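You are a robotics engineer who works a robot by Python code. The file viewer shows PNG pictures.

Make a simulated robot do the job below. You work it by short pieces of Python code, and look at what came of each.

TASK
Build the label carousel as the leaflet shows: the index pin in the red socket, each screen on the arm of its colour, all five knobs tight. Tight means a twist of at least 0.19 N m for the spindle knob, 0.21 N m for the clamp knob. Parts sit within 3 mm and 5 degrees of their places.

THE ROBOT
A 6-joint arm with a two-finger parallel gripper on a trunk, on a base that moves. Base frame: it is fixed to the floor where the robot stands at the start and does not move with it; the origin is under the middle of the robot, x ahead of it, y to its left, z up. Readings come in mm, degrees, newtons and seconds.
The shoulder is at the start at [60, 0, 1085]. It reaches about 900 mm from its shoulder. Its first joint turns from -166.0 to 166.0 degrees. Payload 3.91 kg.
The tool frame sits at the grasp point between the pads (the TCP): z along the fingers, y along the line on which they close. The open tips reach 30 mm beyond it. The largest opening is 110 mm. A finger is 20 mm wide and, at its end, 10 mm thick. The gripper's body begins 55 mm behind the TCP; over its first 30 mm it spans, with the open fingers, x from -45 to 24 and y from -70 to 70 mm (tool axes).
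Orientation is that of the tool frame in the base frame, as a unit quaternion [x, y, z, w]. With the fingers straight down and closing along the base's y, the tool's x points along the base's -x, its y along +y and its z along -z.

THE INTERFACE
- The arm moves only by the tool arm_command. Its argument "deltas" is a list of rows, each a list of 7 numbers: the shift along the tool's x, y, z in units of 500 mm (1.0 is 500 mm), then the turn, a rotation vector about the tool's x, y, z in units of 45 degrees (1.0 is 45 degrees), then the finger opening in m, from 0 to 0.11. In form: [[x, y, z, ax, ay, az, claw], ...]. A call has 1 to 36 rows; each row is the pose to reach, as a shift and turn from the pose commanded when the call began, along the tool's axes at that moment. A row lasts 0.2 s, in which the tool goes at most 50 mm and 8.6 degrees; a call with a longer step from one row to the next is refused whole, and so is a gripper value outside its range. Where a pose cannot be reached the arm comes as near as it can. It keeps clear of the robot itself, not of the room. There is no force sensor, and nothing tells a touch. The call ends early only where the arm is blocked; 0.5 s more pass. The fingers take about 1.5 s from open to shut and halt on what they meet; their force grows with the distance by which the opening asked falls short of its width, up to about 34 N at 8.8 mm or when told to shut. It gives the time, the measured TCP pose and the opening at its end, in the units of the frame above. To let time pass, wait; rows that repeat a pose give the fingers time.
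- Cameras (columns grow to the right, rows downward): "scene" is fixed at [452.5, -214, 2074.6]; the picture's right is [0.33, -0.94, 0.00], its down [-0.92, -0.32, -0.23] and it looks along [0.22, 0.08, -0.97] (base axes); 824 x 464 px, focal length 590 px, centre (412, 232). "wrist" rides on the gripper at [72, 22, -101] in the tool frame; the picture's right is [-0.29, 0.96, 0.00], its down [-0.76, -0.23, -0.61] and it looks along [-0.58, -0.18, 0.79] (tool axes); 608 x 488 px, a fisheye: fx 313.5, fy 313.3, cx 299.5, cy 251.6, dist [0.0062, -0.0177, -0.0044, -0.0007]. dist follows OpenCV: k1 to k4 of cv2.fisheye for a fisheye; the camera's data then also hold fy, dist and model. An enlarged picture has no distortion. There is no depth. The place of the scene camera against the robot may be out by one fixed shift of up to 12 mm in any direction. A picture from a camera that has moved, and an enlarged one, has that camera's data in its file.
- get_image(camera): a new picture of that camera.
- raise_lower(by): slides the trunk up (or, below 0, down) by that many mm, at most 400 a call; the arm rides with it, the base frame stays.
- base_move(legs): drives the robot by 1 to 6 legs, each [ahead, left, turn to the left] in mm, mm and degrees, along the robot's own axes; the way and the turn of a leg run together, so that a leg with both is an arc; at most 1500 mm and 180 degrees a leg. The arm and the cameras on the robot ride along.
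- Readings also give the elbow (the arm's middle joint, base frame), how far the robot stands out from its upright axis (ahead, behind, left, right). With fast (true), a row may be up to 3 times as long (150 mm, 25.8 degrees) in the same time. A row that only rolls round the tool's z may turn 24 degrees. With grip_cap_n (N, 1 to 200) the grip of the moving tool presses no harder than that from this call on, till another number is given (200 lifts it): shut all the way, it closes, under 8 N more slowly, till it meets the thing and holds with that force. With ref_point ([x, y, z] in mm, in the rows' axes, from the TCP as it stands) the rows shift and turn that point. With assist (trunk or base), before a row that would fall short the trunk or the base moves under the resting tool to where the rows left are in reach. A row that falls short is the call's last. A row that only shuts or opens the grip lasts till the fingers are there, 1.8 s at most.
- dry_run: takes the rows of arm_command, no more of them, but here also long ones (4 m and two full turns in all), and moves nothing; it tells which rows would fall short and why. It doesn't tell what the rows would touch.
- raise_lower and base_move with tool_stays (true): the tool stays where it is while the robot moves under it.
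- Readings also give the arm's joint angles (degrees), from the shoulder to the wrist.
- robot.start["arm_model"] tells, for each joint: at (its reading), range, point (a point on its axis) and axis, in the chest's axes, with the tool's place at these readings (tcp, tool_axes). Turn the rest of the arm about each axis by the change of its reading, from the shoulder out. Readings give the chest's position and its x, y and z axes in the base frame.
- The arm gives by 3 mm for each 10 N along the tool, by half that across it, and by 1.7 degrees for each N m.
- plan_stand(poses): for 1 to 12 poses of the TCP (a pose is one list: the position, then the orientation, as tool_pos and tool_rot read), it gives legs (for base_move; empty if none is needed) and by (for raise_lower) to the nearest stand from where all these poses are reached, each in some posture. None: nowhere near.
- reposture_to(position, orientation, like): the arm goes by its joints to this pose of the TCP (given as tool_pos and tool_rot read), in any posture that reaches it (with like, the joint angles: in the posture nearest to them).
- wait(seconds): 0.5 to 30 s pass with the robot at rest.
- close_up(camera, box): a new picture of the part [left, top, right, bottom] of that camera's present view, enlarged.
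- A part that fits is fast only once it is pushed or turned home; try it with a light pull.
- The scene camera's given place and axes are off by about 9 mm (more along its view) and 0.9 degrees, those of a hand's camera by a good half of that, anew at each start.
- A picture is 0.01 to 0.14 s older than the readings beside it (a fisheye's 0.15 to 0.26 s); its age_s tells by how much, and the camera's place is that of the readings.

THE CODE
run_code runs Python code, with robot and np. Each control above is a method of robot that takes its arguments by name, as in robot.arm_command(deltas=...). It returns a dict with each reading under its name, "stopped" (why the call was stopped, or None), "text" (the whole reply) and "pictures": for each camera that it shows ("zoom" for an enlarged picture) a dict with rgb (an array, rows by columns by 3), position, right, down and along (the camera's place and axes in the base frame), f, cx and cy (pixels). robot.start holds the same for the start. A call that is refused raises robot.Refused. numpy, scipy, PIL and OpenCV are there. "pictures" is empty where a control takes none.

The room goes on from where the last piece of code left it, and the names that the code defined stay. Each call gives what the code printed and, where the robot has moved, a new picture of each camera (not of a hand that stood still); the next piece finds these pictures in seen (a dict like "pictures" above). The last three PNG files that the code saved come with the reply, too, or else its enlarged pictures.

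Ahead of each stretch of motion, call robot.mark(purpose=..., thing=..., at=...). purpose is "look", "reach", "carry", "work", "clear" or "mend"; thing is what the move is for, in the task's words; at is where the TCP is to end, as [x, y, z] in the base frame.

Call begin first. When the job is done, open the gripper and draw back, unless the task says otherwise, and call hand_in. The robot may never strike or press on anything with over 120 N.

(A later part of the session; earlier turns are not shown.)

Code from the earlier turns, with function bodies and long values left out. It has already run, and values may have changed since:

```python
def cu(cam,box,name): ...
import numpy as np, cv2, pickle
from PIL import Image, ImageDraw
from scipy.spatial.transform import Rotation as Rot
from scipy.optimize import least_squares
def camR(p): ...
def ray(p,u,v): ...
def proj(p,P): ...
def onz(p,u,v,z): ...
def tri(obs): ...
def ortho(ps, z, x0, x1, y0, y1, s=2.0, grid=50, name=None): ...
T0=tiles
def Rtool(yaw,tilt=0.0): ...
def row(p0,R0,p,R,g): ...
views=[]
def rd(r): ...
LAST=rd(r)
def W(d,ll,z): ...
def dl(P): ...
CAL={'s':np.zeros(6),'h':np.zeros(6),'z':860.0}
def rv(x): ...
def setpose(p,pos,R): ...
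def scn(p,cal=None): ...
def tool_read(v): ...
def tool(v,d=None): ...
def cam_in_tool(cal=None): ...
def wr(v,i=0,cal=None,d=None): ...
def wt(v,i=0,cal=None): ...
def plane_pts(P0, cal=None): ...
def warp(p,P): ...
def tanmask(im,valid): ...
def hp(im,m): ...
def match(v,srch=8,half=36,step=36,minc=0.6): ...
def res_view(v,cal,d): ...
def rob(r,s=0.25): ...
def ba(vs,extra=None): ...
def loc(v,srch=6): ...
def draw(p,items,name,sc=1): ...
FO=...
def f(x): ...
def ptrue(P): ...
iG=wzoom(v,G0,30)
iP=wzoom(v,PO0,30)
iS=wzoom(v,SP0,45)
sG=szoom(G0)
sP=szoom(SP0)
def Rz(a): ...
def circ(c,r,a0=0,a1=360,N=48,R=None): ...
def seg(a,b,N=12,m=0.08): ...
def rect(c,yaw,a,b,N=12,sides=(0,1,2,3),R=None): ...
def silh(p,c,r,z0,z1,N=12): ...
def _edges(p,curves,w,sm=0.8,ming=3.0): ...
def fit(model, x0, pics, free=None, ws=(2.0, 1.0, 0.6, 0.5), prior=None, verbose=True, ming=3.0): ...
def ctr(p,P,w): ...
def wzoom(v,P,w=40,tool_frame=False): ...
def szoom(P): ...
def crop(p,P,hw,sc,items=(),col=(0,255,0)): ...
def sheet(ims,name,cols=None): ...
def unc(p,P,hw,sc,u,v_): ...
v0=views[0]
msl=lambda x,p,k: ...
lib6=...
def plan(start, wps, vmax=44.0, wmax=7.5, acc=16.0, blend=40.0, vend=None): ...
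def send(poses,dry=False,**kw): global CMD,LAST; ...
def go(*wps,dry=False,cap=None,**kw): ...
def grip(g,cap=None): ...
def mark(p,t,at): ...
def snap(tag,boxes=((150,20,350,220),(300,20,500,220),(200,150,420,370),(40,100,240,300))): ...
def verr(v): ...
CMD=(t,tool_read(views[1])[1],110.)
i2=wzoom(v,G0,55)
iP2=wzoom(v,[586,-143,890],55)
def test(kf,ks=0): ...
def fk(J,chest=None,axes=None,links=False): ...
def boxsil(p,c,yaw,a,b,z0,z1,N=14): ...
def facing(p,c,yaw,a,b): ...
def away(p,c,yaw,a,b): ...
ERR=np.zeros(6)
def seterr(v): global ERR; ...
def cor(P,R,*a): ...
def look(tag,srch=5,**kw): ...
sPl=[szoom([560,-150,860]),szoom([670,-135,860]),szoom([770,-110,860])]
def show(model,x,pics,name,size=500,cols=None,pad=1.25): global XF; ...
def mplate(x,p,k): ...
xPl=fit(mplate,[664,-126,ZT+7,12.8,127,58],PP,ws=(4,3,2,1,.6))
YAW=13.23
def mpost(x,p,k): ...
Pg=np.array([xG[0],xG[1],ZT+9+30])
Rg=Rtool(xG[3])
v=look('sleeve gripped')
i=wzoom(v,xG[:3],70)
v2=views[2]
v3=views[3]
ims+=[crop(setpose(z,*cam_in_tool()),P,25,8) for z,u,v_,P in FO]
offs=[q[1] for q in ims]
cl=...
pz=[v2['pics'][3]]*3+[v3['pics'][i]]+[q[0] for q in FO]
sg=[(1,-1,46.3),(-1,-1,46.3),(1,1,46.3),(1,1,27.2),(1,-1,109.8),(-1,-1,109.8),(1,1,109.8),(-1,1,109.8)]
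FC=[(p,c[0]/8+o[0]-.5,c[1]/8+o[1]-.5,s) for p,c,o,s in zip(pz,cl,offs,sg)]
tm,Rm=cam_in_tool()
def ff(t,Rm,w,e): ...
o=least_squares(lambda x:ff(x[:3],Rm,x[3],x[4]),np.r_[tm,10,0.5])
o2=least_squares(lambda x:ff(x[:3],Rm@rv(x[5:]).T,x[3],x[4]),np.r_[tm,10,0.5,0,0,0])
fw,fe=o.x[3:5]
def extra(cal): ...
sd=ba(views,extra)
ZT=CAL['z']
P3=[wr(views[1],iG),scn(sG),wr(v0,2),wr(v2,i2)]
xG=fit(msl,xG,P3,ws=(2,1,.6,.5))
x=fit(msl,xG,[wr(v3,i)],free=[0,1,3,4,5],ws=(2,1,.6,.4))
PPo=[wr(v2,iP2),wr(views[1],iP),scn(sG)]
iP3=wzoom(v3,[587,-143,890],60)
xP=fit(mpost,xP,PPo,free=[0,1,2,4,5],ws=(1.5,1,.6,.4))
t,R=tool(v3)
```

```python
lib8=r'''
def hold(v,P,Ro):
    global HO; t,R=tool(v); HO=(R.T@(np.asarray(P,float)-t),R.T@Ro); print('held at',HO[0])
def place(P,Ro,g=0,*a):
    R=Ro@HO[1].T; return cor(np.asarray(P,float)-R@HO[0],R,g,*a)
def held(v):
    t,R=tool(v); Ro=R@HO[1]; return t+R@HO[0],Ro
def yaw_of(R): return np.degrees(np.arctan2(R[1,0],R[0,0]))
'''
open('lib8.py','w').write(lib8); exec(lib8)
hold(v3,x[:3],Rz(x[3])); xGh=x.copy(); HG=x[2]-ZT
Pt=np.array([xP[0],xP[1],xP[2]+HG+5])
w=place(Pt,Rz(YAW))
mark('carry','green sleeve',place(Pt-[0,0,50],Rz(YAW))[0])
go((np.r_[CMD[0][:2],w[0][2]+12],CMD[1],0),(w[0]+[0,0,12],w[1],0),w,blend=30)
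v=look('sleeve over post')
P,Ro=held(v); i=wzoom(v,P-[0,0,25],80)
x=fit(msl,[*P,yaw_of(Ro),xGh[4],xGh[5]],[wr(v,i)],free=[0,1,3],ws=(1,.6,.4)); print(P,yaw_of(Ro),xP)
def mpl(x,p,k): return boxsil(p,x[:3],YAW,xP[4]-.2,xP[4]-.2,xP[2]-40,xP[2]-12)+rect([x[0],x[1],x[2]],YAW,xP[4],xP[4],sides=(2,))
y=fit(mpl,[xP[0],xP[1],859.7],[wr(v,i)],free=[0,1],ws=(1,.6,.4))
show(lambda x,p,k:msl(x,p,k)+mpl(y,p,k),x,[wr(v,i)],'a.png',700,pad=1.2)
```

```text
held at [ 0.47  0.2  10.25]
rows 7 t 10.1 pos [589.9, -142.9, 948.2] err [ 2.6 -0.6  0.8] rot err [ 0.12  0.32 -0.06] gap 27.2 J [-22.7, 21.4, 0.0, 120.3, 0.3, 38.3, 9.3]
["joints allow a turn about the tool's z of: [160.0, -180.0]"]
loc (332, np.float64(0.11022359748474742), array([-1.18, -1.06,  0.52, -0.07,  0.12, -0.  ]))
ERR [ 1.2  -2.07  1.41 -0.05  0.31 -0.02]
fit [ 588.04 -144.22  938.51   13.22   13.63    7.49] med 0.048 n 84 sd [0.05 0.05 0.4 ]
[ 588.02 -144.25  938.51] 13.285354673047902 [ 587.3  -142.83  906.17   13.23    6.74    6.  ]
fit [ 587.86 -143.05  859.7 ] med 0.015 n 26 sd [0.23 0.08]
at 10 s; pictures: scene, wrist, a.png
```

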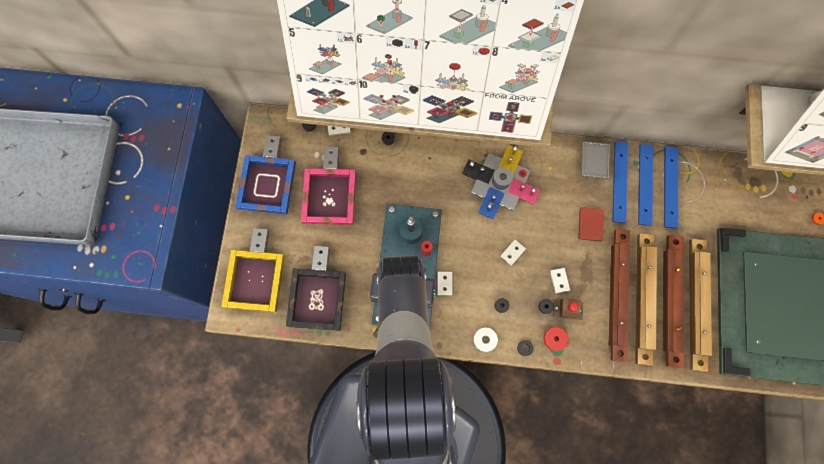

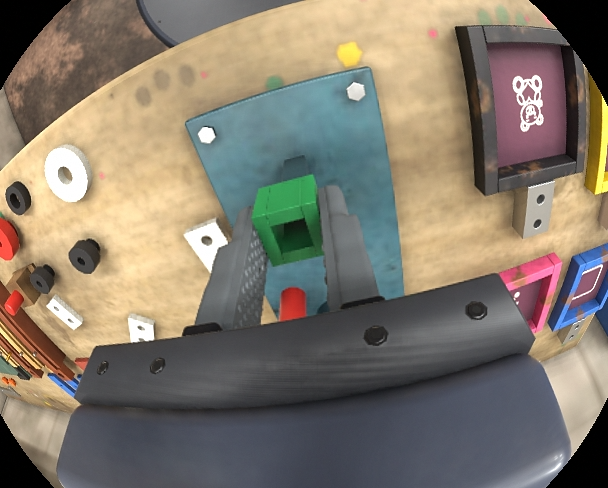

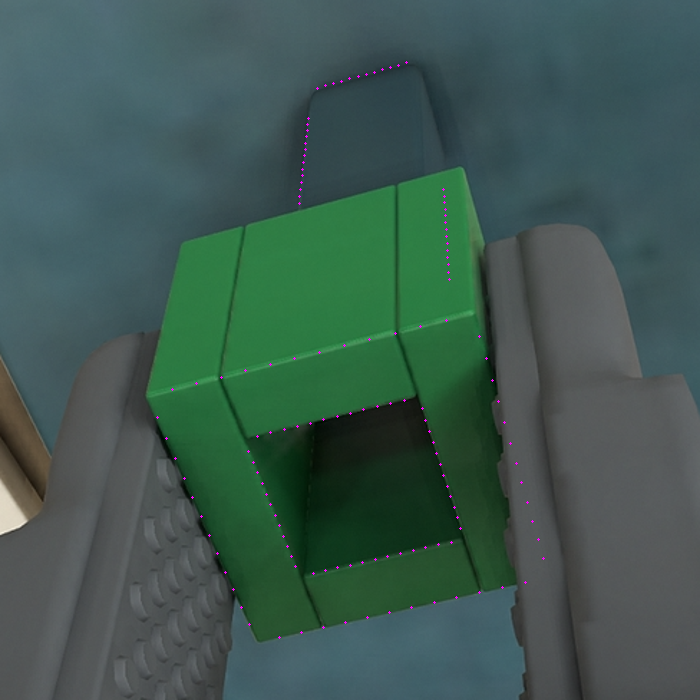

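```python
PPOST=np.array([587.5,-142.9,xP[2]])
go(place(PPOST+[0,0,HG+1.5],Rz(YAW)))
v=look('sleeve over post 2'); P,Ro=held(v); print(P-PPOST-[0,0,HG],Rot.from_matrix(Ro@Rz(YAW).T).as_rotvec(degrees=True))
def blank(): Image.new('RGB',(8,8)).save('a.png')
blank()
```

```text
rows 1 t 11.2 pos [587.4, -142.0, 944.7] err [ 0.6 -1.1  1. ] rot err [-0.15 -0.07  0.11] gap 27.2 J [-23.4, 21.8, 0.0, 120.7, -0.6, 37.0, 10.7]
["joints allow a turn about the tool's z of: [160.0, -180.0]"]
loc (325, np.float64(0.11204245155298054), array([-0.41, -0.88,  0.26, -0.07,  0.01, -0.07]))
ERR [ 1.02 -1.59  1.2  -0.2  -0.16  0.04]
[-0.1   0.44  1.29] [-0.15 -0.47  0.06]
at 11 s; pictures: scene, wrist, a.png
```

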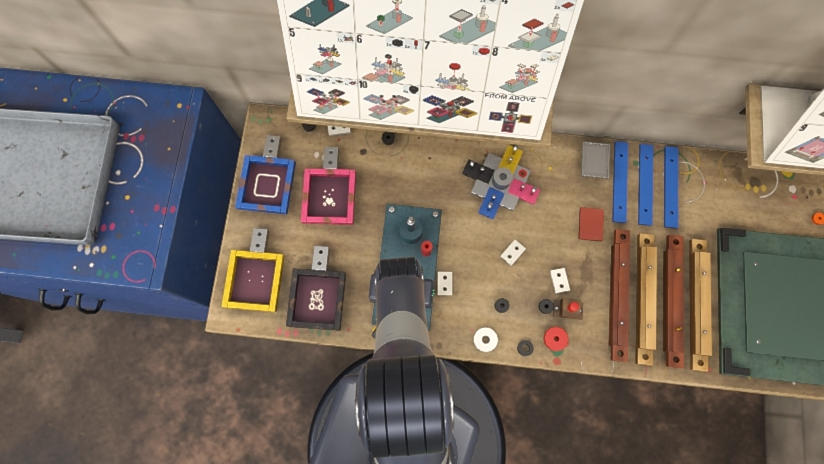

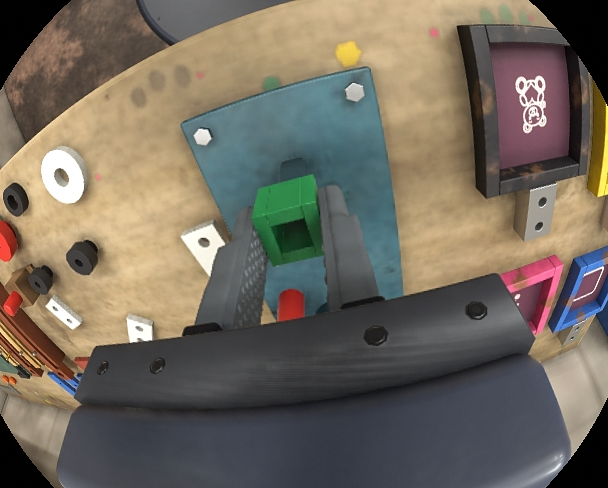

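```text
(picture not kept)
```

```python
lib9=r'''
def seterr(v):
    global ERR; e=verr(v); print('ERR',e); ERR=np.r_[e[:3],-0.1,0.1,-0.03]
def blank(): Image.new('RGB',(8,8)).save('a.png')
def zerr(): return LAST['tool_pos'][2]-CMD[0][2]
'''
open('lib9.py','w').write(lib9); exec(lib9); seterr(v); ERR[1]=-1.75
go(place(PPOST+[0,0,HG-7],Rz(YAW),0,6))
v=look('sleeve entering'); P,Ro=held(v); print(P-PPOST-[0,0,HG])
i=wzoom(v,P-[0,0,15],80)
x=fit(msl,[*P,yaw_of(Ro),xGh[4],xGh[5]],[wr(v,i)],free=[0,1,3],ws=(1,.6,.4)); print(x[:3]-P)
ok=abs(P[2]-PPOST[2]-HG+7)<1.5 and np.linalg.norm(x[:3]-P)<0.6
if ok:
    go(place([PPOST[0],PPOST[1],859.7+HG+0.2],Rz(YAW),0,20))
    v=look('sleeve down'); P,Ro=held(v); print(P)
show(msl,x,[wr(v,i)] if not ok else [wr(views[-2],i)],'a.png',500,pad=2.2)
```

```text
ERR [ 1.02 -1.59  1.2  -0.2  -0.16  0.04]
rows 2 t 12.1 pos [588.5, -141.5, 935.4] err [ 1.5 -0.3 -0. ] rot err [-0.12  0.07  0.1 ] gap 27.2 J [-23.2, 23.4, 0.0, 120.9, -0.2, 35.7, 10.2]
["joints allow a turn about the tool's z of: [160.0, -180.0]"]
loc (315, np.float64(0.10205978666607507), array([-1.66, -1.88,  0.95, -0.03, -0.39, -0.06]))
ERR [ 0.35 -2.22  1.52 -0.12 -0.38 -0.  ]
[-0.59 -0.48 -6.68]
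fit [ 587.02 -143.31  926.67   13.36   13.63    7.49] med 0.053 n 83 sd [0.05 0.05 0.39]
[0.11 0.07 0.  ]
rows 3 t 13.0 pos [588.9, -141.5, 896.9] err [ 1.3 -0.7  1.1] rot err [-0.13  0.19 -0.02] gap 27.2 J [-23.1, 30.7, 0.0, 121.6, -0.2, 27.7, 10.2]
["joints allow a turn about the tool's z of: [160.0, -180.0]"]
loc (206, np.float64(0.10206849076239877), array([-0.35, -1.83,  2.04, -0.06,  0.07, -0.02]))
ERR [ 0.65 -2.63  3.44 -0.21  0.18  0.  ]
[ 587.78 -143.33  889.01]
at 13 s; pictures: scene, wrist, a.png
```

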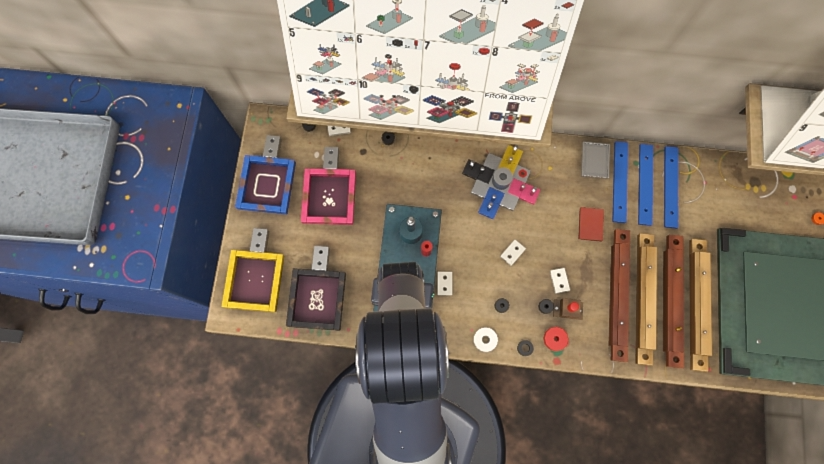

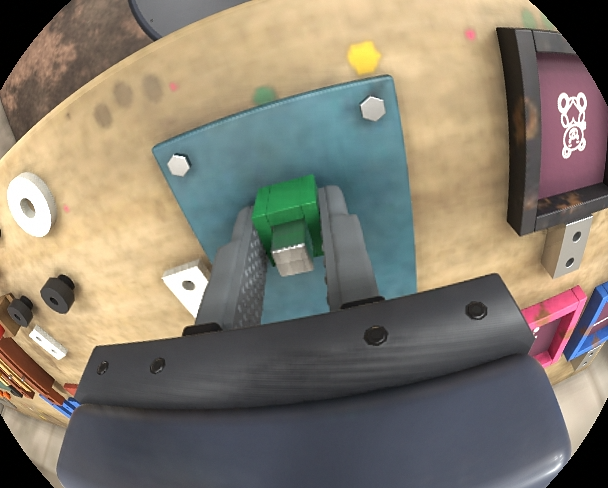

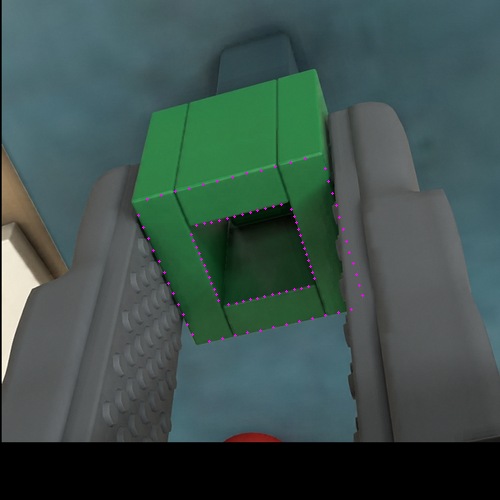

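```python
for vv in views[-4:]:
    print(vv['tag'],[p['position'].tolist() for p in vv['pics'][:3]],[p['along'].round(4).tolist() for p in vv['pics'][:3]],[p['age_s'] for p in vv['pics']])
i=wzoom(v,P-[0,0,10],70)
x=fit(msl,[*P,yaw_of(Ro),xGh[4],xGh[5]],[wr(v,i)],free=[0,1,3],ws=(1,.6,.4)); print(x[:3]-P)
Image.fromarray(v['pics'][i]['rgb']).save('a.png')
# white washer
WW0=ptrue([567,-331,866])
def mring(x,p,k): return [circ(x[:3],x[3],N=72),circ(x[:3],x[4],N=36)]
sW=T0[np.argmin([np.linalg.norm(proj(scn(p),WW0)-[412,232]) for p in T0])]
def stile(P): return scn(T0[np.argmin([np.linalg.norm((proj(scn(p),P)-[412,232])/[412,232],np.inf) for p in T0])])
PW=[stile(WW0),wr(views[2],1),wr(views[3],4),wr(views[1],1)]
xW=fit(mring,[*WW0,24,8.5],PW,ws=(3,2,1,.6,.4)); show(mring,xW,PW,'b.png',350)
```

```text
sleeve over post [[514.1, -139.4, 1050.1], [514.1, -139.4, 1050.1], [514.1, -139.4, 1050.1]] [[0.6057, -0.0354, -0.7949], [0.6057, -0.0354, -0.7949], [0.6057, -0.0354, -0.7949]] [0.203, 0.203, 0.203, 0.203, 0.203, 0.203]
sleeve over post 2 [[512.5, -136.6, 1045.6], [512.5, -136.6, 1045.6], [512.5, -136.6, 1045.6]] [[0.6141, -0.0383, -0.7883], [0.6141, -0.0383, -0.7883], [0.6141, -0.0383, -0.7883]] [0.19, 0.19, 0.19, 0.19, 0.19]
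sleeve entering [[513.6, -137.1, 1038.1], [513.6, -137.1, 1038.1], [513.6, -137.1, 1038.1]] [[0.6087, -0.0375, -0.7925], [0.6087, -0.0375, -0.7925], [0.6087, -0.0375, -0.7925]] [0.209, 0.209, 0.209, 0.209, 0.209, 0.209]
sleeve down [[512.7, -136.9, 999.2], [512.7, -136.9, 999.2], [512.7, -136.9, 999.2]] [[0.6073, -0.0387, -0.7935], [0.6073, -0.0387, -0.7935], [0.6073, -0.0387, -0.7935]] [0.195, 0.195, 0.195, 0.195, 0.195]
fit [ 587.73 -143.24  889.01   12.87   13.63    7.49] med 0.097 n 60 sd [0.11 0.07 0.65]
[-0.05  0.08  0.  ]
fit [ 571.74 -324.33  861.04   23.71    8.31] med 0.059 n 432 sd [0.02 0.02 0.05 0.02 0.03]
at 13 s; pictures: a.png, b.png
```

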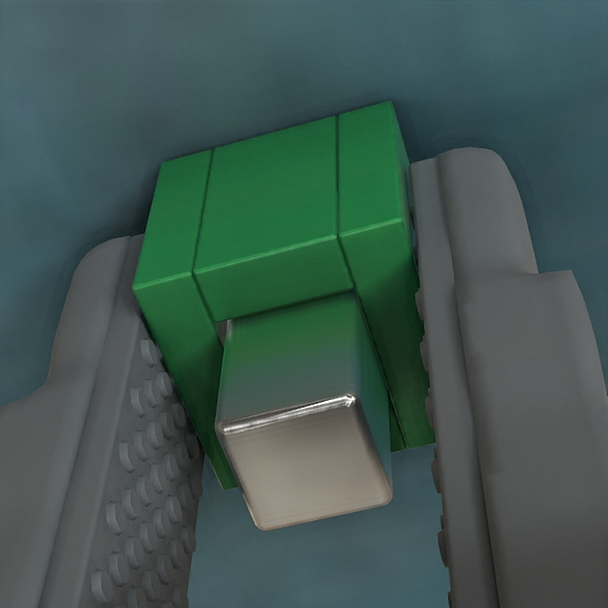

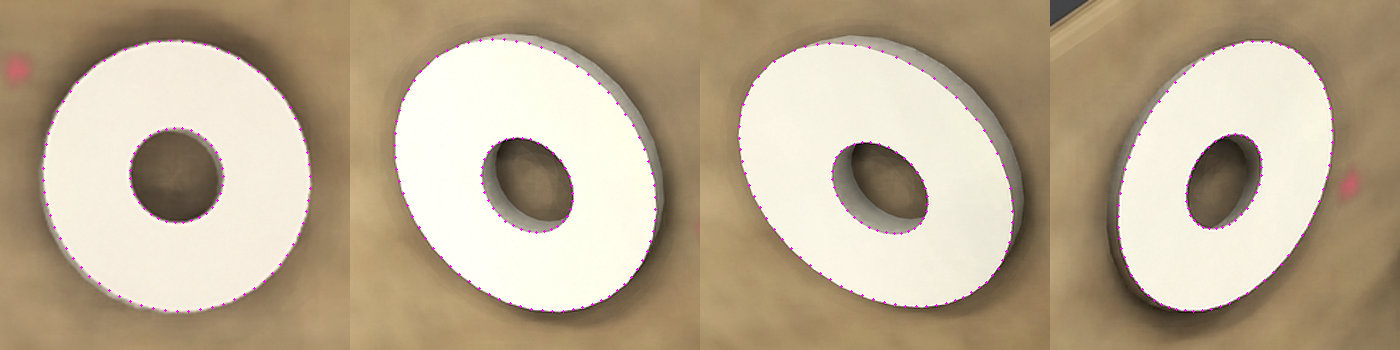

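```python
lib6=lib6.replace("    pics=[robot.get_image(camera='wrist')['pictures']['wrist']]\n    for b in boxes","    robot.get_image(camera='wrist')\n    pics=[robot.get_image(camera='wrist')['pictures']['wrist']]\n    for b in boxes")
lib6=lib6.replace("""    if ex: print(ex)""","""    ex=[x for x in ex if 'joints allow' not in x]\n    if ex: print(ex)""")
open('lib6.py','w').write(lib6); exec(lib6)
mark('clear','green sleeve',CMD[0]+[0,0,60])
grip(40)
mark('reach','white washer',[xW[0],xW[1],ZT+32])
Pg=np.array([xW[0],xW[1],ZT+32]); ERR[:3]=[0.5,0,1.5]
go((CMD[0]+[0,0,62],CMD[1],44),cor(Pg+[0,0,75],Rtool(YAW),64),cor(Pg+[0,0,25],Rtool(YAW),64),blend=50)
v=look('above white washer'); i=wzoom(v,xW[:3],75)
xW=fit(mring,xW,[wr(v,i),stile(WW0)],ws=(2,1,.6,.4)); 
def mspin(x,p,k):
    c=lambda z:[x[0],x[1],z]
    cs=[circ(c(x[2]),x[3],N=72),circ(c(x[4]),x[5],N=24)]+silh(p,x[:2],x[6],x[2]+15,x[4]-22)
    return cs
PS=[scn(sP),wr(views[1],iS)]
xS=fit(mspin,[728,-110,903,23.7,973,4,7.9],PS,ws=(2,1,.6,.4)); show(mspin,xS,PS,'a.png',600)
print(Rz(YAW).T@(xS[:3]-PPOST))
```

```text
rows 1 t 13.6 pos [588.3, -142.5, 897.0] err [ 0.7 -1.7  1.2] rot err [-0.13  0.19 -0.13] gap 40.7 J [-23.1, 30.7, 0.0, 121.7, -0.2, 27.7, 10.1]
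rows 9 t 15.8 pos [572.1, -326.4, 909.9] err [ 0.9 -2.1  1. ] rot err [ 0.05 -0.23  0.18] gap 64.0 J [15.8, 25.5, 0.0, 127.0, 0.4, 27.3, -29.4]
loc (144, np.float64(0.1107598472360678), array([-1.02,  0.95,  3.49,  0.1 ,  0.07, -0.05]))
ERR [ 0.08 -1.17  5.13  0.08 -0.1   0.07]
fit [ 571.71 -324.23  861.24   23.71    8.27] med 0.06 n 216 sd [0.05 0.04 0.14 0.03 0.05]
fit [ 729.43 -109.37  902.23   23.24  974.39    4.2     7.91] med 0.116 n 225 sd [0.05 0.06 0.1  0.04 0.12 0.06 0.1 ]
[145.83   0.16  -3.93]
at 16 s; pictures: scene, wrist, a.png
```

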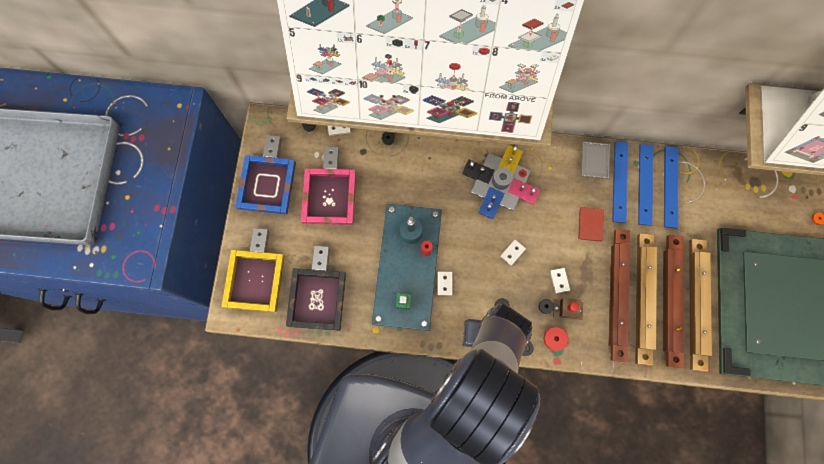

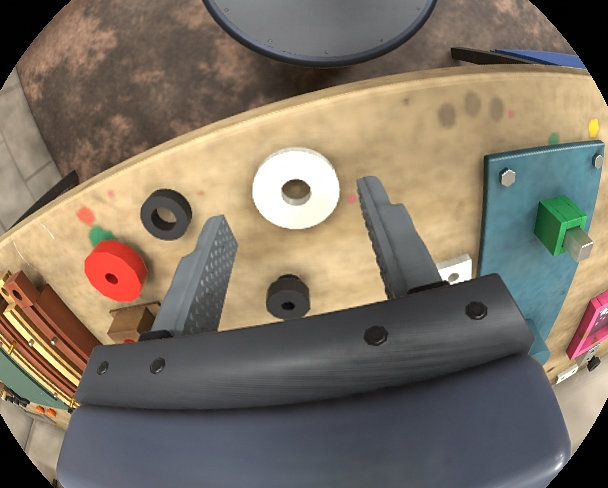

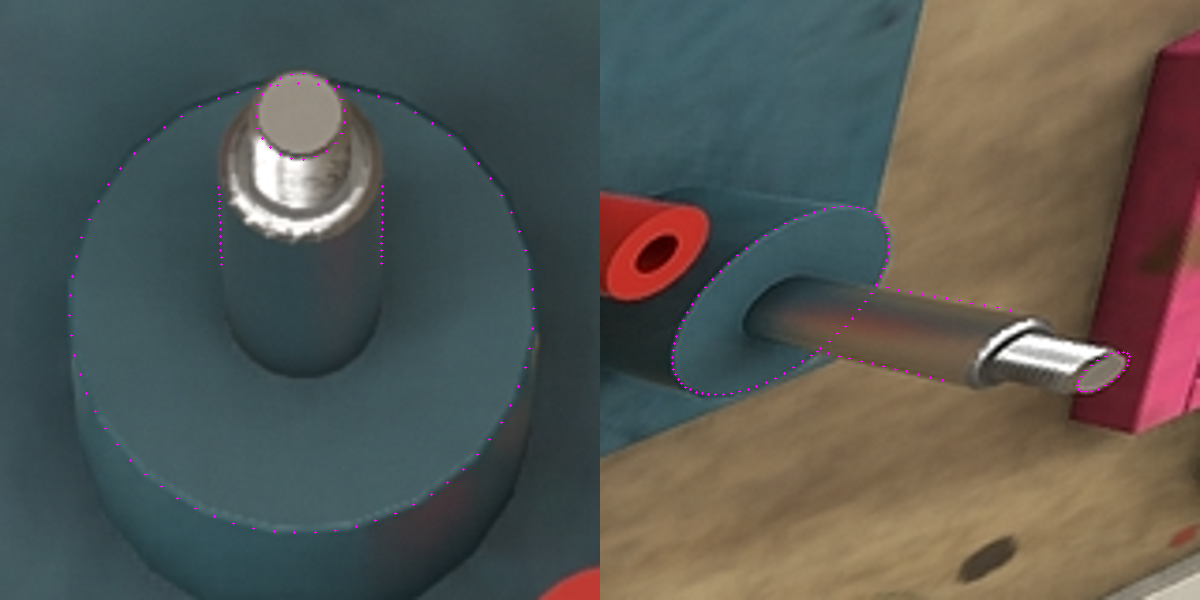

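```python
Pg=np.array([xW[0],xW[1],ZT+31.5])
go(cor(Pg,Rtool(YAW),60,14))
grip(0,cap=20)
v=look('white washer gripped'); i=wzoom(v,xW[:3],85)
def mringh(x,p,k): return [circ(x[:3],x[3],YAW-50,YAW+35,24),circ(x[:3],x[3],YAW+130,YAW+230,24),circ(x[:3],x[4],N=36)]
x=fit(mringh,xW,[wr(v,i)],free=[0,1,3,4],ws=(2,1,.6,.4)); show(mringh,x,[wr(v,i)],'a.png',600,pad=1.6)
print(tool(v)[0])
```

```text
rows 3 t 17.2 pos [572.2, -325.0, 879.5] err [ 0.6 -1.9 -0.3] rot err [-0.21  0.09  0.07] gap 60.4 J [15.3, 31.9, 0.0, 127.2, 0.0, 20.8, -28.5]
rows 1 t 17.9 pos [572.5, -324.6, 879.5] err [ 0.9 -1.5 -0.3] rot err [-0.21  0.09  0.18] gap 47.1 J [15.2, 31.9, 0.0, 127.2, -0.1, 20.9, -28.3]
loc (86, np.float64(0.0894953872766564), array([-1.59,  0.39,  2.72, -0.03,  0.02, -0.07]))
ERR [-0.34 -0.64  2.4  -0.15  0.07  0.05]
fit [ 571.48 -323.32  861.24   23.63    8.34] med 0.023 n 84 sd [0.04 0.05 0.04 0.04]
[ 571.29 -323.7   882.21]
at 18 s; pictures: scene, wrist, a.png
```

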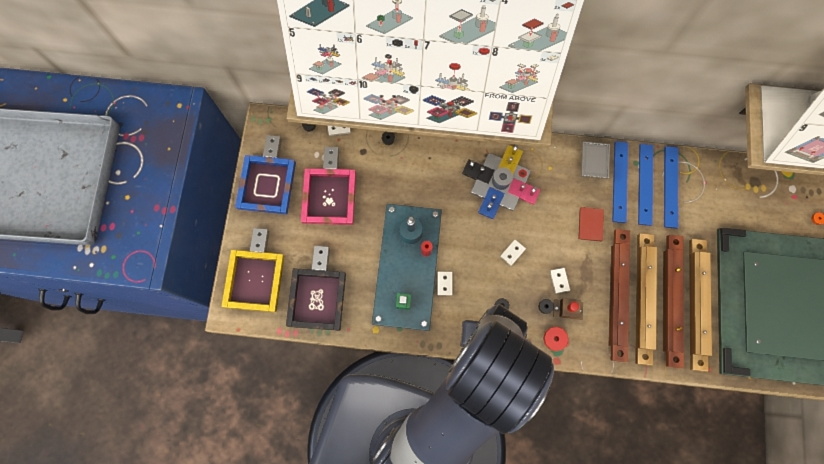

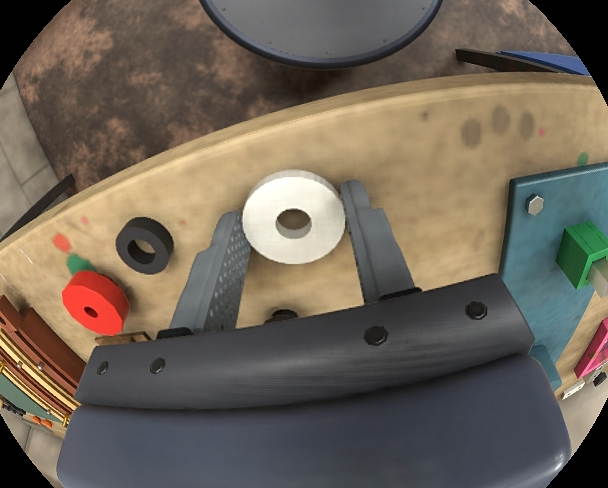

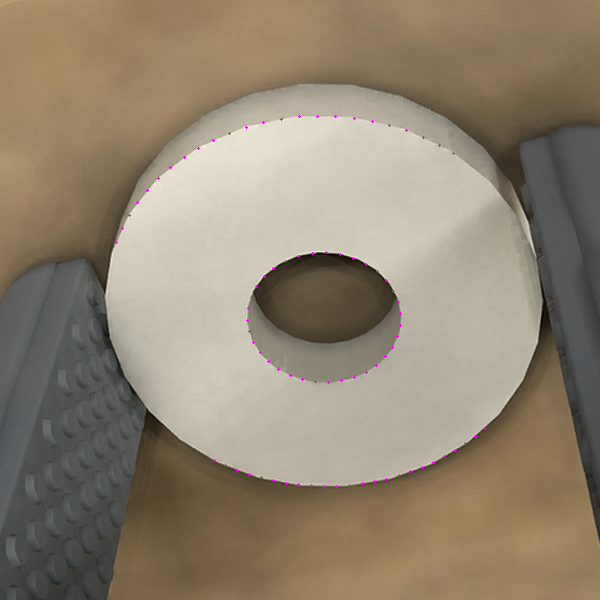

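```python
good=[vv for vv in views if vv['tag'] not in('sleeve entering',)]
for vv in good:
    if len(vv['obs'])>300: vv['obs']=vv['obs'][np.random.RandomState(0).permutation(len(vv['obs']))[:300]]
sd=ba(good,extra); print(CAL,sd)
for vv in good: print(vv['tag'],vv['rd']['tool_pos'],vv['d'],np.median(abs(res_view(vv,CAL,vv['d']))).round(3))
blank()
```

```text
{'s': array([-1.05,  3.03, -5.45,  0.22, -0.34,  0.21]), 'h': array([ 0.75,  2.85,  1.93,  0.15, -0.12, -0.62]), 'z': np.float64(851.2241302858486)} [1.48 1.44 2.06 0.07 0.07 0.12 0.31 0.24 0.51 0.03 0.03 0.12 0.76]
start [362.5, -253.9, 1158.0] [ 0.7   1.04 -1.01 -0.06 -0.07  0.02] 0.172
stand [624.5, -508.7, 1158.9] [ 1.35 -1.66 -2.23  0.11  0.08 -0.01] 0.139
above sleeve [604.5, -262.1, 944.6] [ 0.07  0.31 -0.17 -0.02 -0.08  0.05] 0.112
sleeve gripped [604.8, -259.2, 889.0] [-0.21  0.12  0.84  0.05 -0.07  0.05] 0.093
sleeve over post [589.9, -142.9, 948.2] [-0.6  -0.14 -0.58 -0.06  0.09  0.02] 0.111
sleeve over post 2 [587.4, -142.0, 944.7] [ 0.17  0.05 -0.86 -0.06 -0.01 -0.06] 0.113
sleeve down [588.9, -141.5, 896.9] [ 0.21 -0.91  0.67 -0.05  0.04 -0.  ] 0.101
above white washer [572.1, -326.4, 909.9] [-0.54  0.85  2.17  0.12  0.03 -0.02] 0.109
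white washer gripped [572.5, -324.6, 879.5] [-1.13  0.29  1.24 -0.01 -0.02 -0.04] 0.095
at 18 s; pictures: a.png
```

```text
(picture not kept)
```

```python
ZT=CAL['z']
xW=fit(mring,[571.8,-324,ZT+7.8,23.8,8.3],[wr(views[-2],5),stile(WW0),wr(views[2],1),wr(views[3],4)],ws=(3,2,1,.6,.4))
x=fit(mringh,xW,[wr(v,i)],free=[0,1,3,4],ws=(2,1,.6,.4)); xWh=x.copy(); hold(v,x[:3],Rz(YAW)); HW=x[2]-ZT
def mspin(x,p,k):
    c=lambda z:[x[0],x[1],z]
    cs=[circ(c(x[2]),x[3],N=72),circ(c(x[4]),x[5],N=24)]+silh(p,x[:2],x[6],x[2]+15,x[4]-22)
    return cs
PS=[scn(sP),wr(views[1],iS)]
xS=fit(mspin,[731,-109,901,23.5,973,4.2,7.9],PS,ws=(3,2,1,.6,.4)); show(mspin,xS,PS,'a.png',400)
ERR[:3]=[0.3,-1,0]
w=place([xS[0],xS[1],xS[4]-11+HW],Rz(YAW))
mark('carry','white washer',w[0]-[0,0,62])
go((CMD[0]+[0,0,70],CMD[1],0),(w[0]+[-25,-35,45],w[1],0),(w[0]+[0,0,32],w[1],0),(w[0]+[0,0,16],w[1],0),w+(8,),blend=24)
v=look('washer over spindle'); P,Ro=held(v); i=wzoom(v,P-[0,0,12],100)
x=fit(mringh,[*P,*xWh[3:]],[wr(v,i)],free=[0,1],ws=(1,.6,.4)); print(P)
Image.fromarray(v['pics'][i]['rgb']).save('b.png')
```

```text
fit [ 572.63 -324.32  859.12   23.8     8.36] med 0.042 n 432 sd [0.03 0.03 0.08 0.02 0.02]
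fit [ 572.36 -323.45  859.12   23.75    8.38] med 0.025 n 84 sd [0.04 0.04 0.04 0.04]
held at [-0.65  0.22 21.6 ]
fit [ 731.35 -108.33  900.29   23.4   972.74    4.07    8.07] med 0.164 n 225 sd [0.06 0.08 0.11 0.04 0.12 0.07 0.1 ]
rows 13 t 21.1 pos [731.8, -108.9, 989.9] err [ 1.4 -1.2 -1.3] rot err [-0.18  0.15  0.07] gap 47.0 J [-19.6, 32.7, 0.0, 90.9, 0.0, 56.5, 6.4]
loc (561, np.float64(0.1206382855621797), array([-1.09, -1.07,  0.41,  0.05,  0.01,  0.02]))
ERR [ 0.55 -2.74 -0.26 -0.16  0.24  0.02]
fit [ 731.63 -110.07  969.37   23.75    8.38] med 0.024 n 74 sd [0.04 0.05]
[ 731.54 -110.09  969.37]
at 21 s; pictures: scene, wrist, a.png, b.png
```

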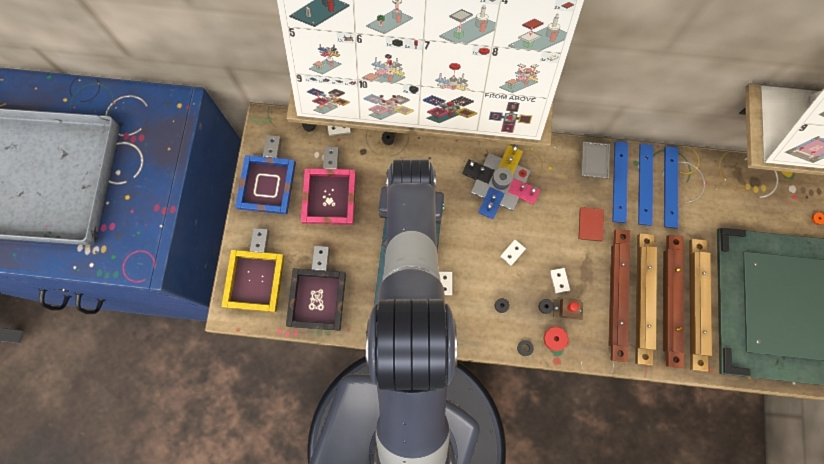

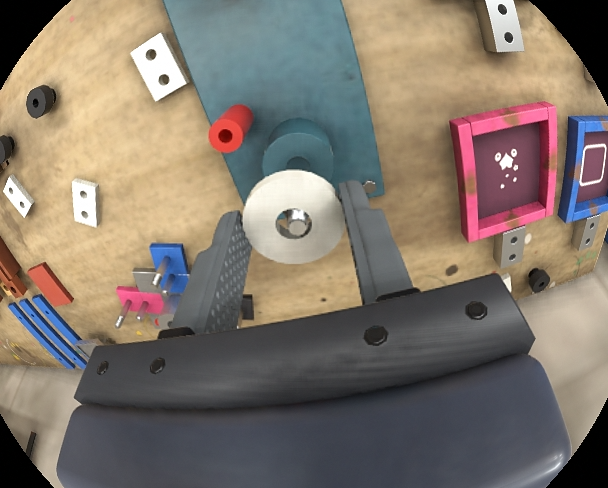

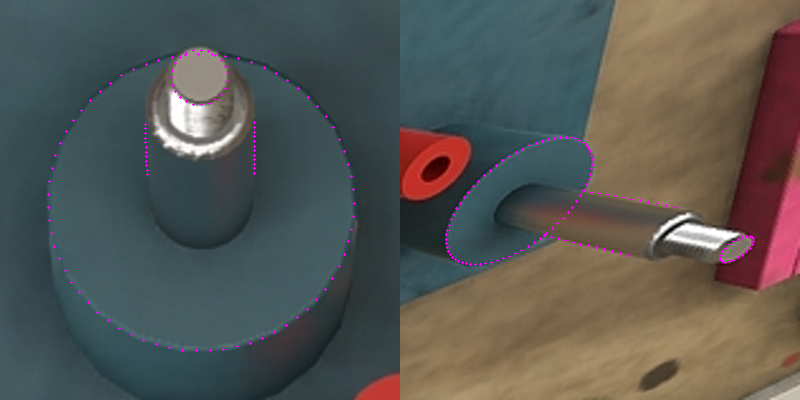

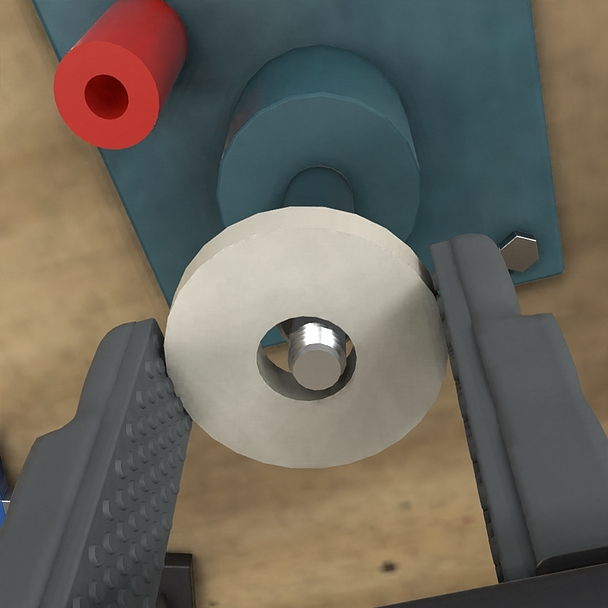

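```python
vW=views[-2]; iW=5
good=[vv for vv in views if vv['tag'] not in('sleeve entering',)]
sd=ba(good,extra); print(CAL); ZT=CAL['z']
for vv in good: print(vv['tag'],vv['d'],np.median(abs(res_view(vv,CAL,vv['d']))).round(3))
xW=fit(mring,xW,[wr(views[-3],5),stile(WW0),wr(views[2],1),wr(views[3],4)],ws=(2,1,.6,.4))
x=fit(mringh,xW,[wr(vW,iW)],free=[0,1,3,4],ws=(2,1,.6,.4)); xWh=x.copy(); hold(vW,x[:3],Rz(YAW)); HW=x[2]-ZT
iS2=wzoom(v,[731,-108,940],62)
def mspin(x,p,k):
    c=lambda z:[x[0],x[1],z]
    if k==0: return [circ(c(x[2]),x[3],N=72),circ(c(x[4]),x[5],N=24),circ(c(x[2]),x[6],YAW+110,YAW+250,16)]
    return [circ(c(x[2]),x[3],YAW+80,YAW+280,40),circ(c(x[4]),x[5],N=32),circ(c(x[2]),x[6],YAW+110,YAW+250,24)]
PS=[scn(sP),wr(v,iS2)]
xS=fit(mspin,[731.3,-108.3,900.3,23.4,972.7,4.5,7.9],PS,ws=(2,1,.6,.4)); show(mspin,xS,PS,'a.png',600)
xK=fit(mring,[703,-152,908,10.5,4.5],[scn(sPl[1]),wr(v,i)],ws=(3,2,1,.6,.4)); print(Rz(YAW).T@(xK[:3]-xS[:3]))
P,Ro=held(v); print(P); seterr(v)
```

```text
{'s': array([ 1.89,  3.29, -4.7 ,  0.21, -0.2 ,  0.21]), 'h': array([ 0.71,  2.83,  1.89,  0.14, -0.1 , -0.62]), 'z': np.float64(851.1098402567268)}
start [ 0.83  1.2  -0.81 -0.08 -0.06  0.01] 0.174
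stand [ 1.59 -1.63 -2.35  0.11  0.09 -0.  ] 0.149
above sleeve [ 0.16  0.4  -0.22 -0.02 -0.08  0.05] 0.112
sleeve gripped [-0.14  0.21  0.76  0.05 -0.08  0.05] 0.093
sleeve over post [-0.5   0.01 -0.62 -0.06  0.09  0.01] 0.108
sleeve over post 2 [ 0.26  0.21 -0.91 -0.07 -0.02 -0.06] 0.11
sleeve down [ 0.28 -0.76  0.6  -0.06  0.03 -0.01] 0.099
above white washer [-0.48  0.91  2.12  0.12  0.03 -0.02] 0.105
white washer gripped [-1.09  0.34  1.18 -0.01 -0.02 -0.04] 0.099
washer over spindle [-0.94 -0.94  0.31  0.04  0.02  0.01] 0.122
fit [ 572.71 -324.26  859.     23.81    8.37] med 0.044 n 432 sd [0.03 0.03 0.08 0.02 0.02]
fit [ 572.45 -323.4   859.     23.76    8.39] med 0.025 n 84 sd [0.04 0.04 0.04 0.04]
held at [-0.69  0.21 21.66]
fit [ 731.43 -108.26  900.03   23.32  972.13    4.57    7.41] med 0.089 n 185 sd [0.16 0.06 0.62 0.05 0.26 0.06 0.09]
fit [ 705.11 -151.22  906.5    10.98    4.4 ] med 0.076 n 213 sd [0.07 0.04 0.21 0.04 0.04]
[-35.46 -35.8    6.47]
[ 731.73 -109.97  969.21]
ERR [ 0.7  -2.61 -0.36 -0.17  0.25  0.01]
at 21 s; pictures: a.png
```

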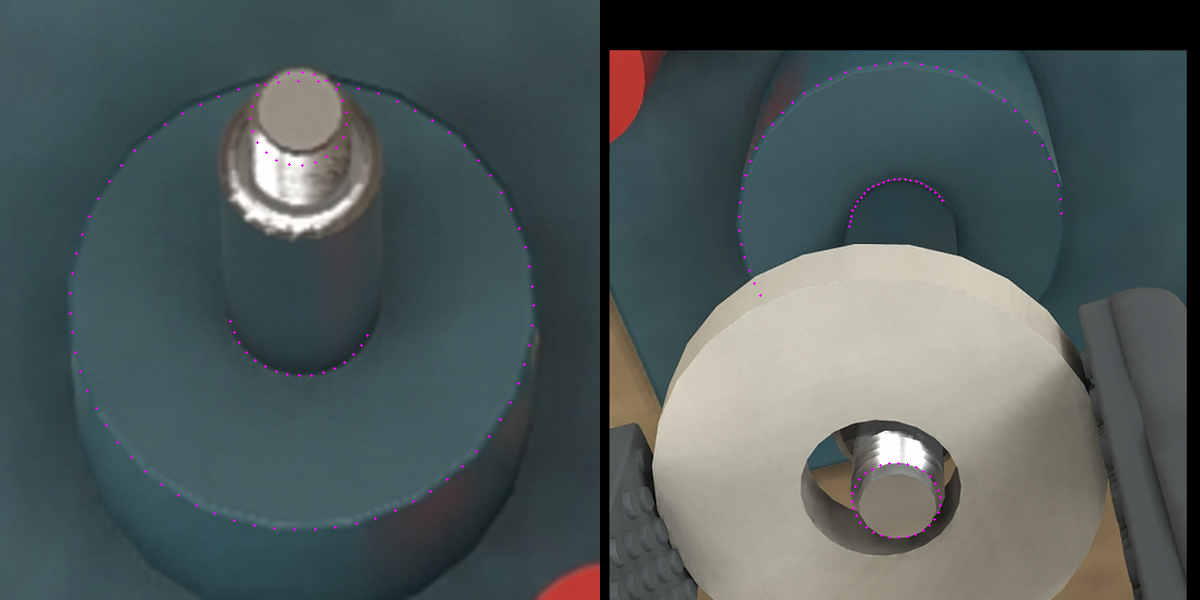

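```python
def mtop(x,p,k): return [circ(x[:3],x[3],N=40)]
xT=fit(mtop,[731.9,-108.3,973.0,4.0],PS,ws=(.5,.3,.25),ming=2); show(mtop,xT,PS,'a.png',400,pad=2.2)
def mped(x,p,k):
    if k==0: return [circ(x[:3],x[3],N=72)]
    return [circ(x[:3],x[3],YAW+95,YAW+265,40)]
xPe=fit(mped,[731.7,-108.3,900.8,23.3],PS,ws=(.6,.4,.3),ming=1); show(mped,xPe,PS,'b.png',600,pad=1.1)
```

```text
fit [ 732.35 -108.09  971.77    3.98] med 0.067 n 79 sd [0.13 0.07 0.24 0.04]
fit [ 731.09 -108.36  901.32   23.3 ] med 0.091 n 100 sd [0.15 0.06 0.6  0.05]
at 21 s; pictures: a.png, b.png
```

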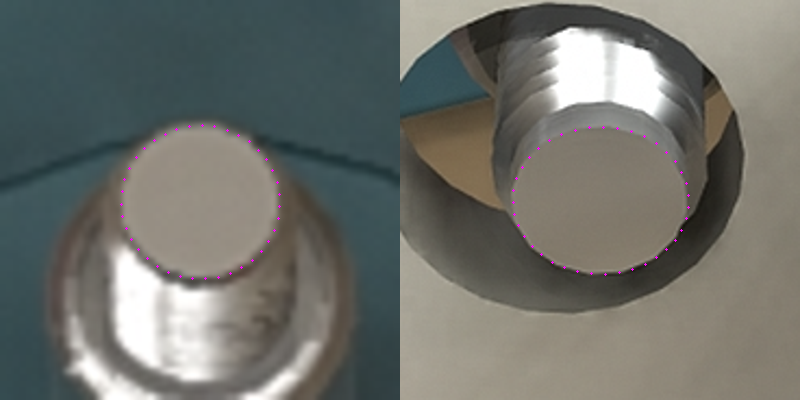

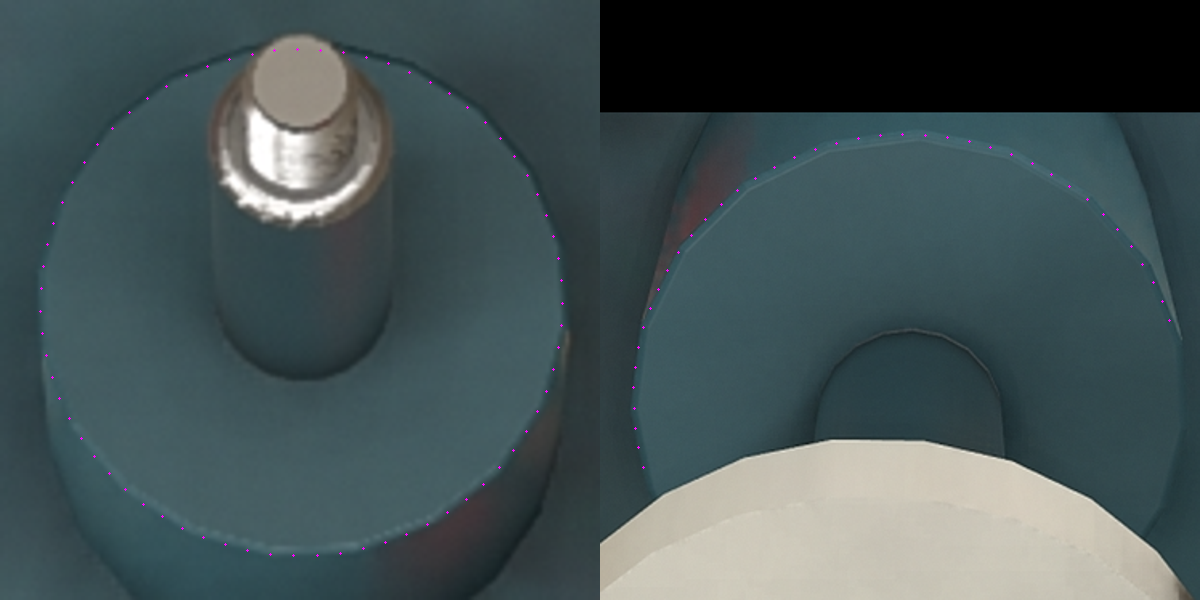

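```python
SPN=np.array([732.0,-108.15,0]); ZPED=901.0
go(place(SPN+[0,0,958+HW],Rz(YAW),0,4),place(SPN+[0,0,948+HW],Rz(YAW),0,5),blend=3)
v=look('washer entering'); P,Ro=held(v); i=wzoom(v,P,90)
x=fit(mringh,[*P,*xWh[3:]],[wr(v,i)],free=[0,1],ws=(1,.6,.4)); print(P-SPN-[0,0,HW],x[:3]-P)
show(mringh,x,[wr(v,i)],'a.png',500,pad=1.3)
if abs(P[2]-HW-948)<1.8 and np.linalg.norm(x[:3]-P)<0.5:
    go(place(SPN+[0,0,ZPED+HW],Rz(YAW),0,20))
    v=look('washer down'); P,Ro=held(v); print(P-SPN-[0,0,HW])
    i=wzoom(v,P,90); x=fit(mringh,[*P,*xWh[3:]],[wr(v,i)],free=[0,1],ws=(1,.6,.4)); print(x[:3]-P)
    Image.fromarray(v['pics'][i]['rgb']).save('b.png')
```

```text
rows 3 t 22.2 pos [733.1, -107.5, 976.6] err [ 2.5 -1.6 -1.3] rot err [-0.18  0.16  0.06] gap 47.0 J [-19.8, 34.2, 0.0, 91.4, 0.0, 54.5, 6.6]
loc (509, np.float64(0.11860034965529564), array([-1.38, -0.96, -0.21, -0.01,  0.1 , -0.04]))
ERR [ 0.6  -2.55 -0.74 -0.19  0.3   0.02]
fit [ 731.85 -108.12  955.51   23.76    8.39] med 0.04 n 71 sd [0.06 0.06]
[ -0.18   0.03 947.62] [0.03 0.   0.  ]
rows 4 t 23.4 pos [732.8, -108.0, 931.6] err [ 2.  -2.   0.3] rot err [-0.14 -0.18  0.06] gap 47.0 J [-19.8, 39.2, 0.0, 93.3, 0.0, 47.2, 6.6]
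loc (338, np.float64(0.10874802247698767), array([-1.79, -0.24, -0.55, -0.09,  0.12, -0.01]))
ERR [ 0.06 -2.53 -0.1  -0.12 -0.06  0.01]
[ -0.48   0.01 901.64]
fit [ 731.6  -108.15  909.53   23.76    8.39] med 0.024 n 52 sd [0.06 0.06]
[ 0.08 -0.    0.  ]
at 23 s; pictures: scene, wrist, a.png, b.png
```

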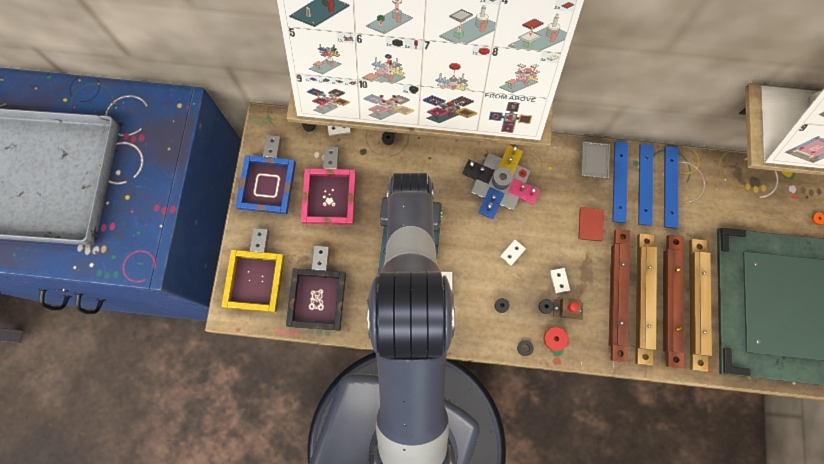

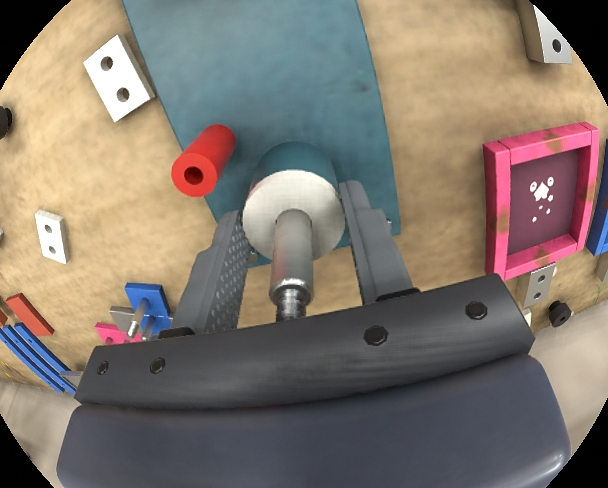

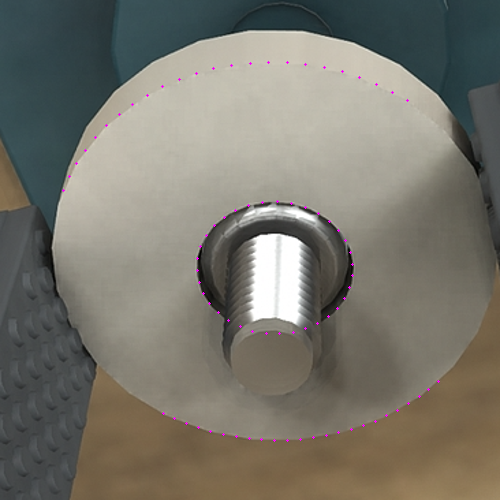

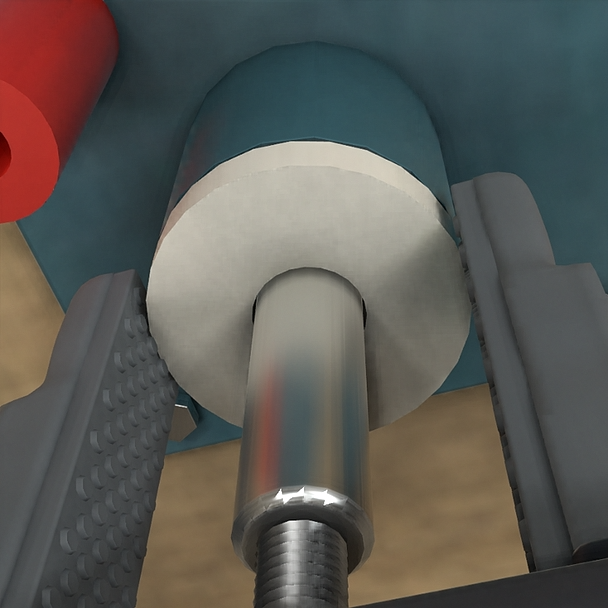

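```python
TR0=ptrue([1003,-440,870]); PD0=ptrue([870,-470,866]); RO0=ptrue([897,-263,880])
print(TR0,PD0,RO0,dl(TR0),dl(PD0),dl(RO0))
iT=wzoom(v,TR0,35); iD=wzoom(v,PD0,35); iR=wzoom(v,RO0,60)
sT=szoom(TR0); sD=szoom(PD0); sR=robot.close_up(camera='scene',box=[430,135,575,225])['pictures']['zoom']
sheet([crop(scn(sT),TR0,150,2),crop(wr(v,iT),TR0,300,1),crop(scn(sD),PD0,150,2),crop(wr(v,iD),PD0,200,1.5)],'a.png',2)
Image.fromarray(v['pics'][iR]['rgb']).save('b.png')
z=cu('scene',[425,0,495,45],'c.png')
```

```text
[1012.38 -431.18  861.11] [ 878.71 -461.67  857.11] [ 905.39 -253.8   871.11] [ 891.7  -644.75  861.11] [ 754.59 -644.87  857.11] [ 826.66 -448.08  871.11]
at 23 s; pictures: a.png, b.png, c.png
```

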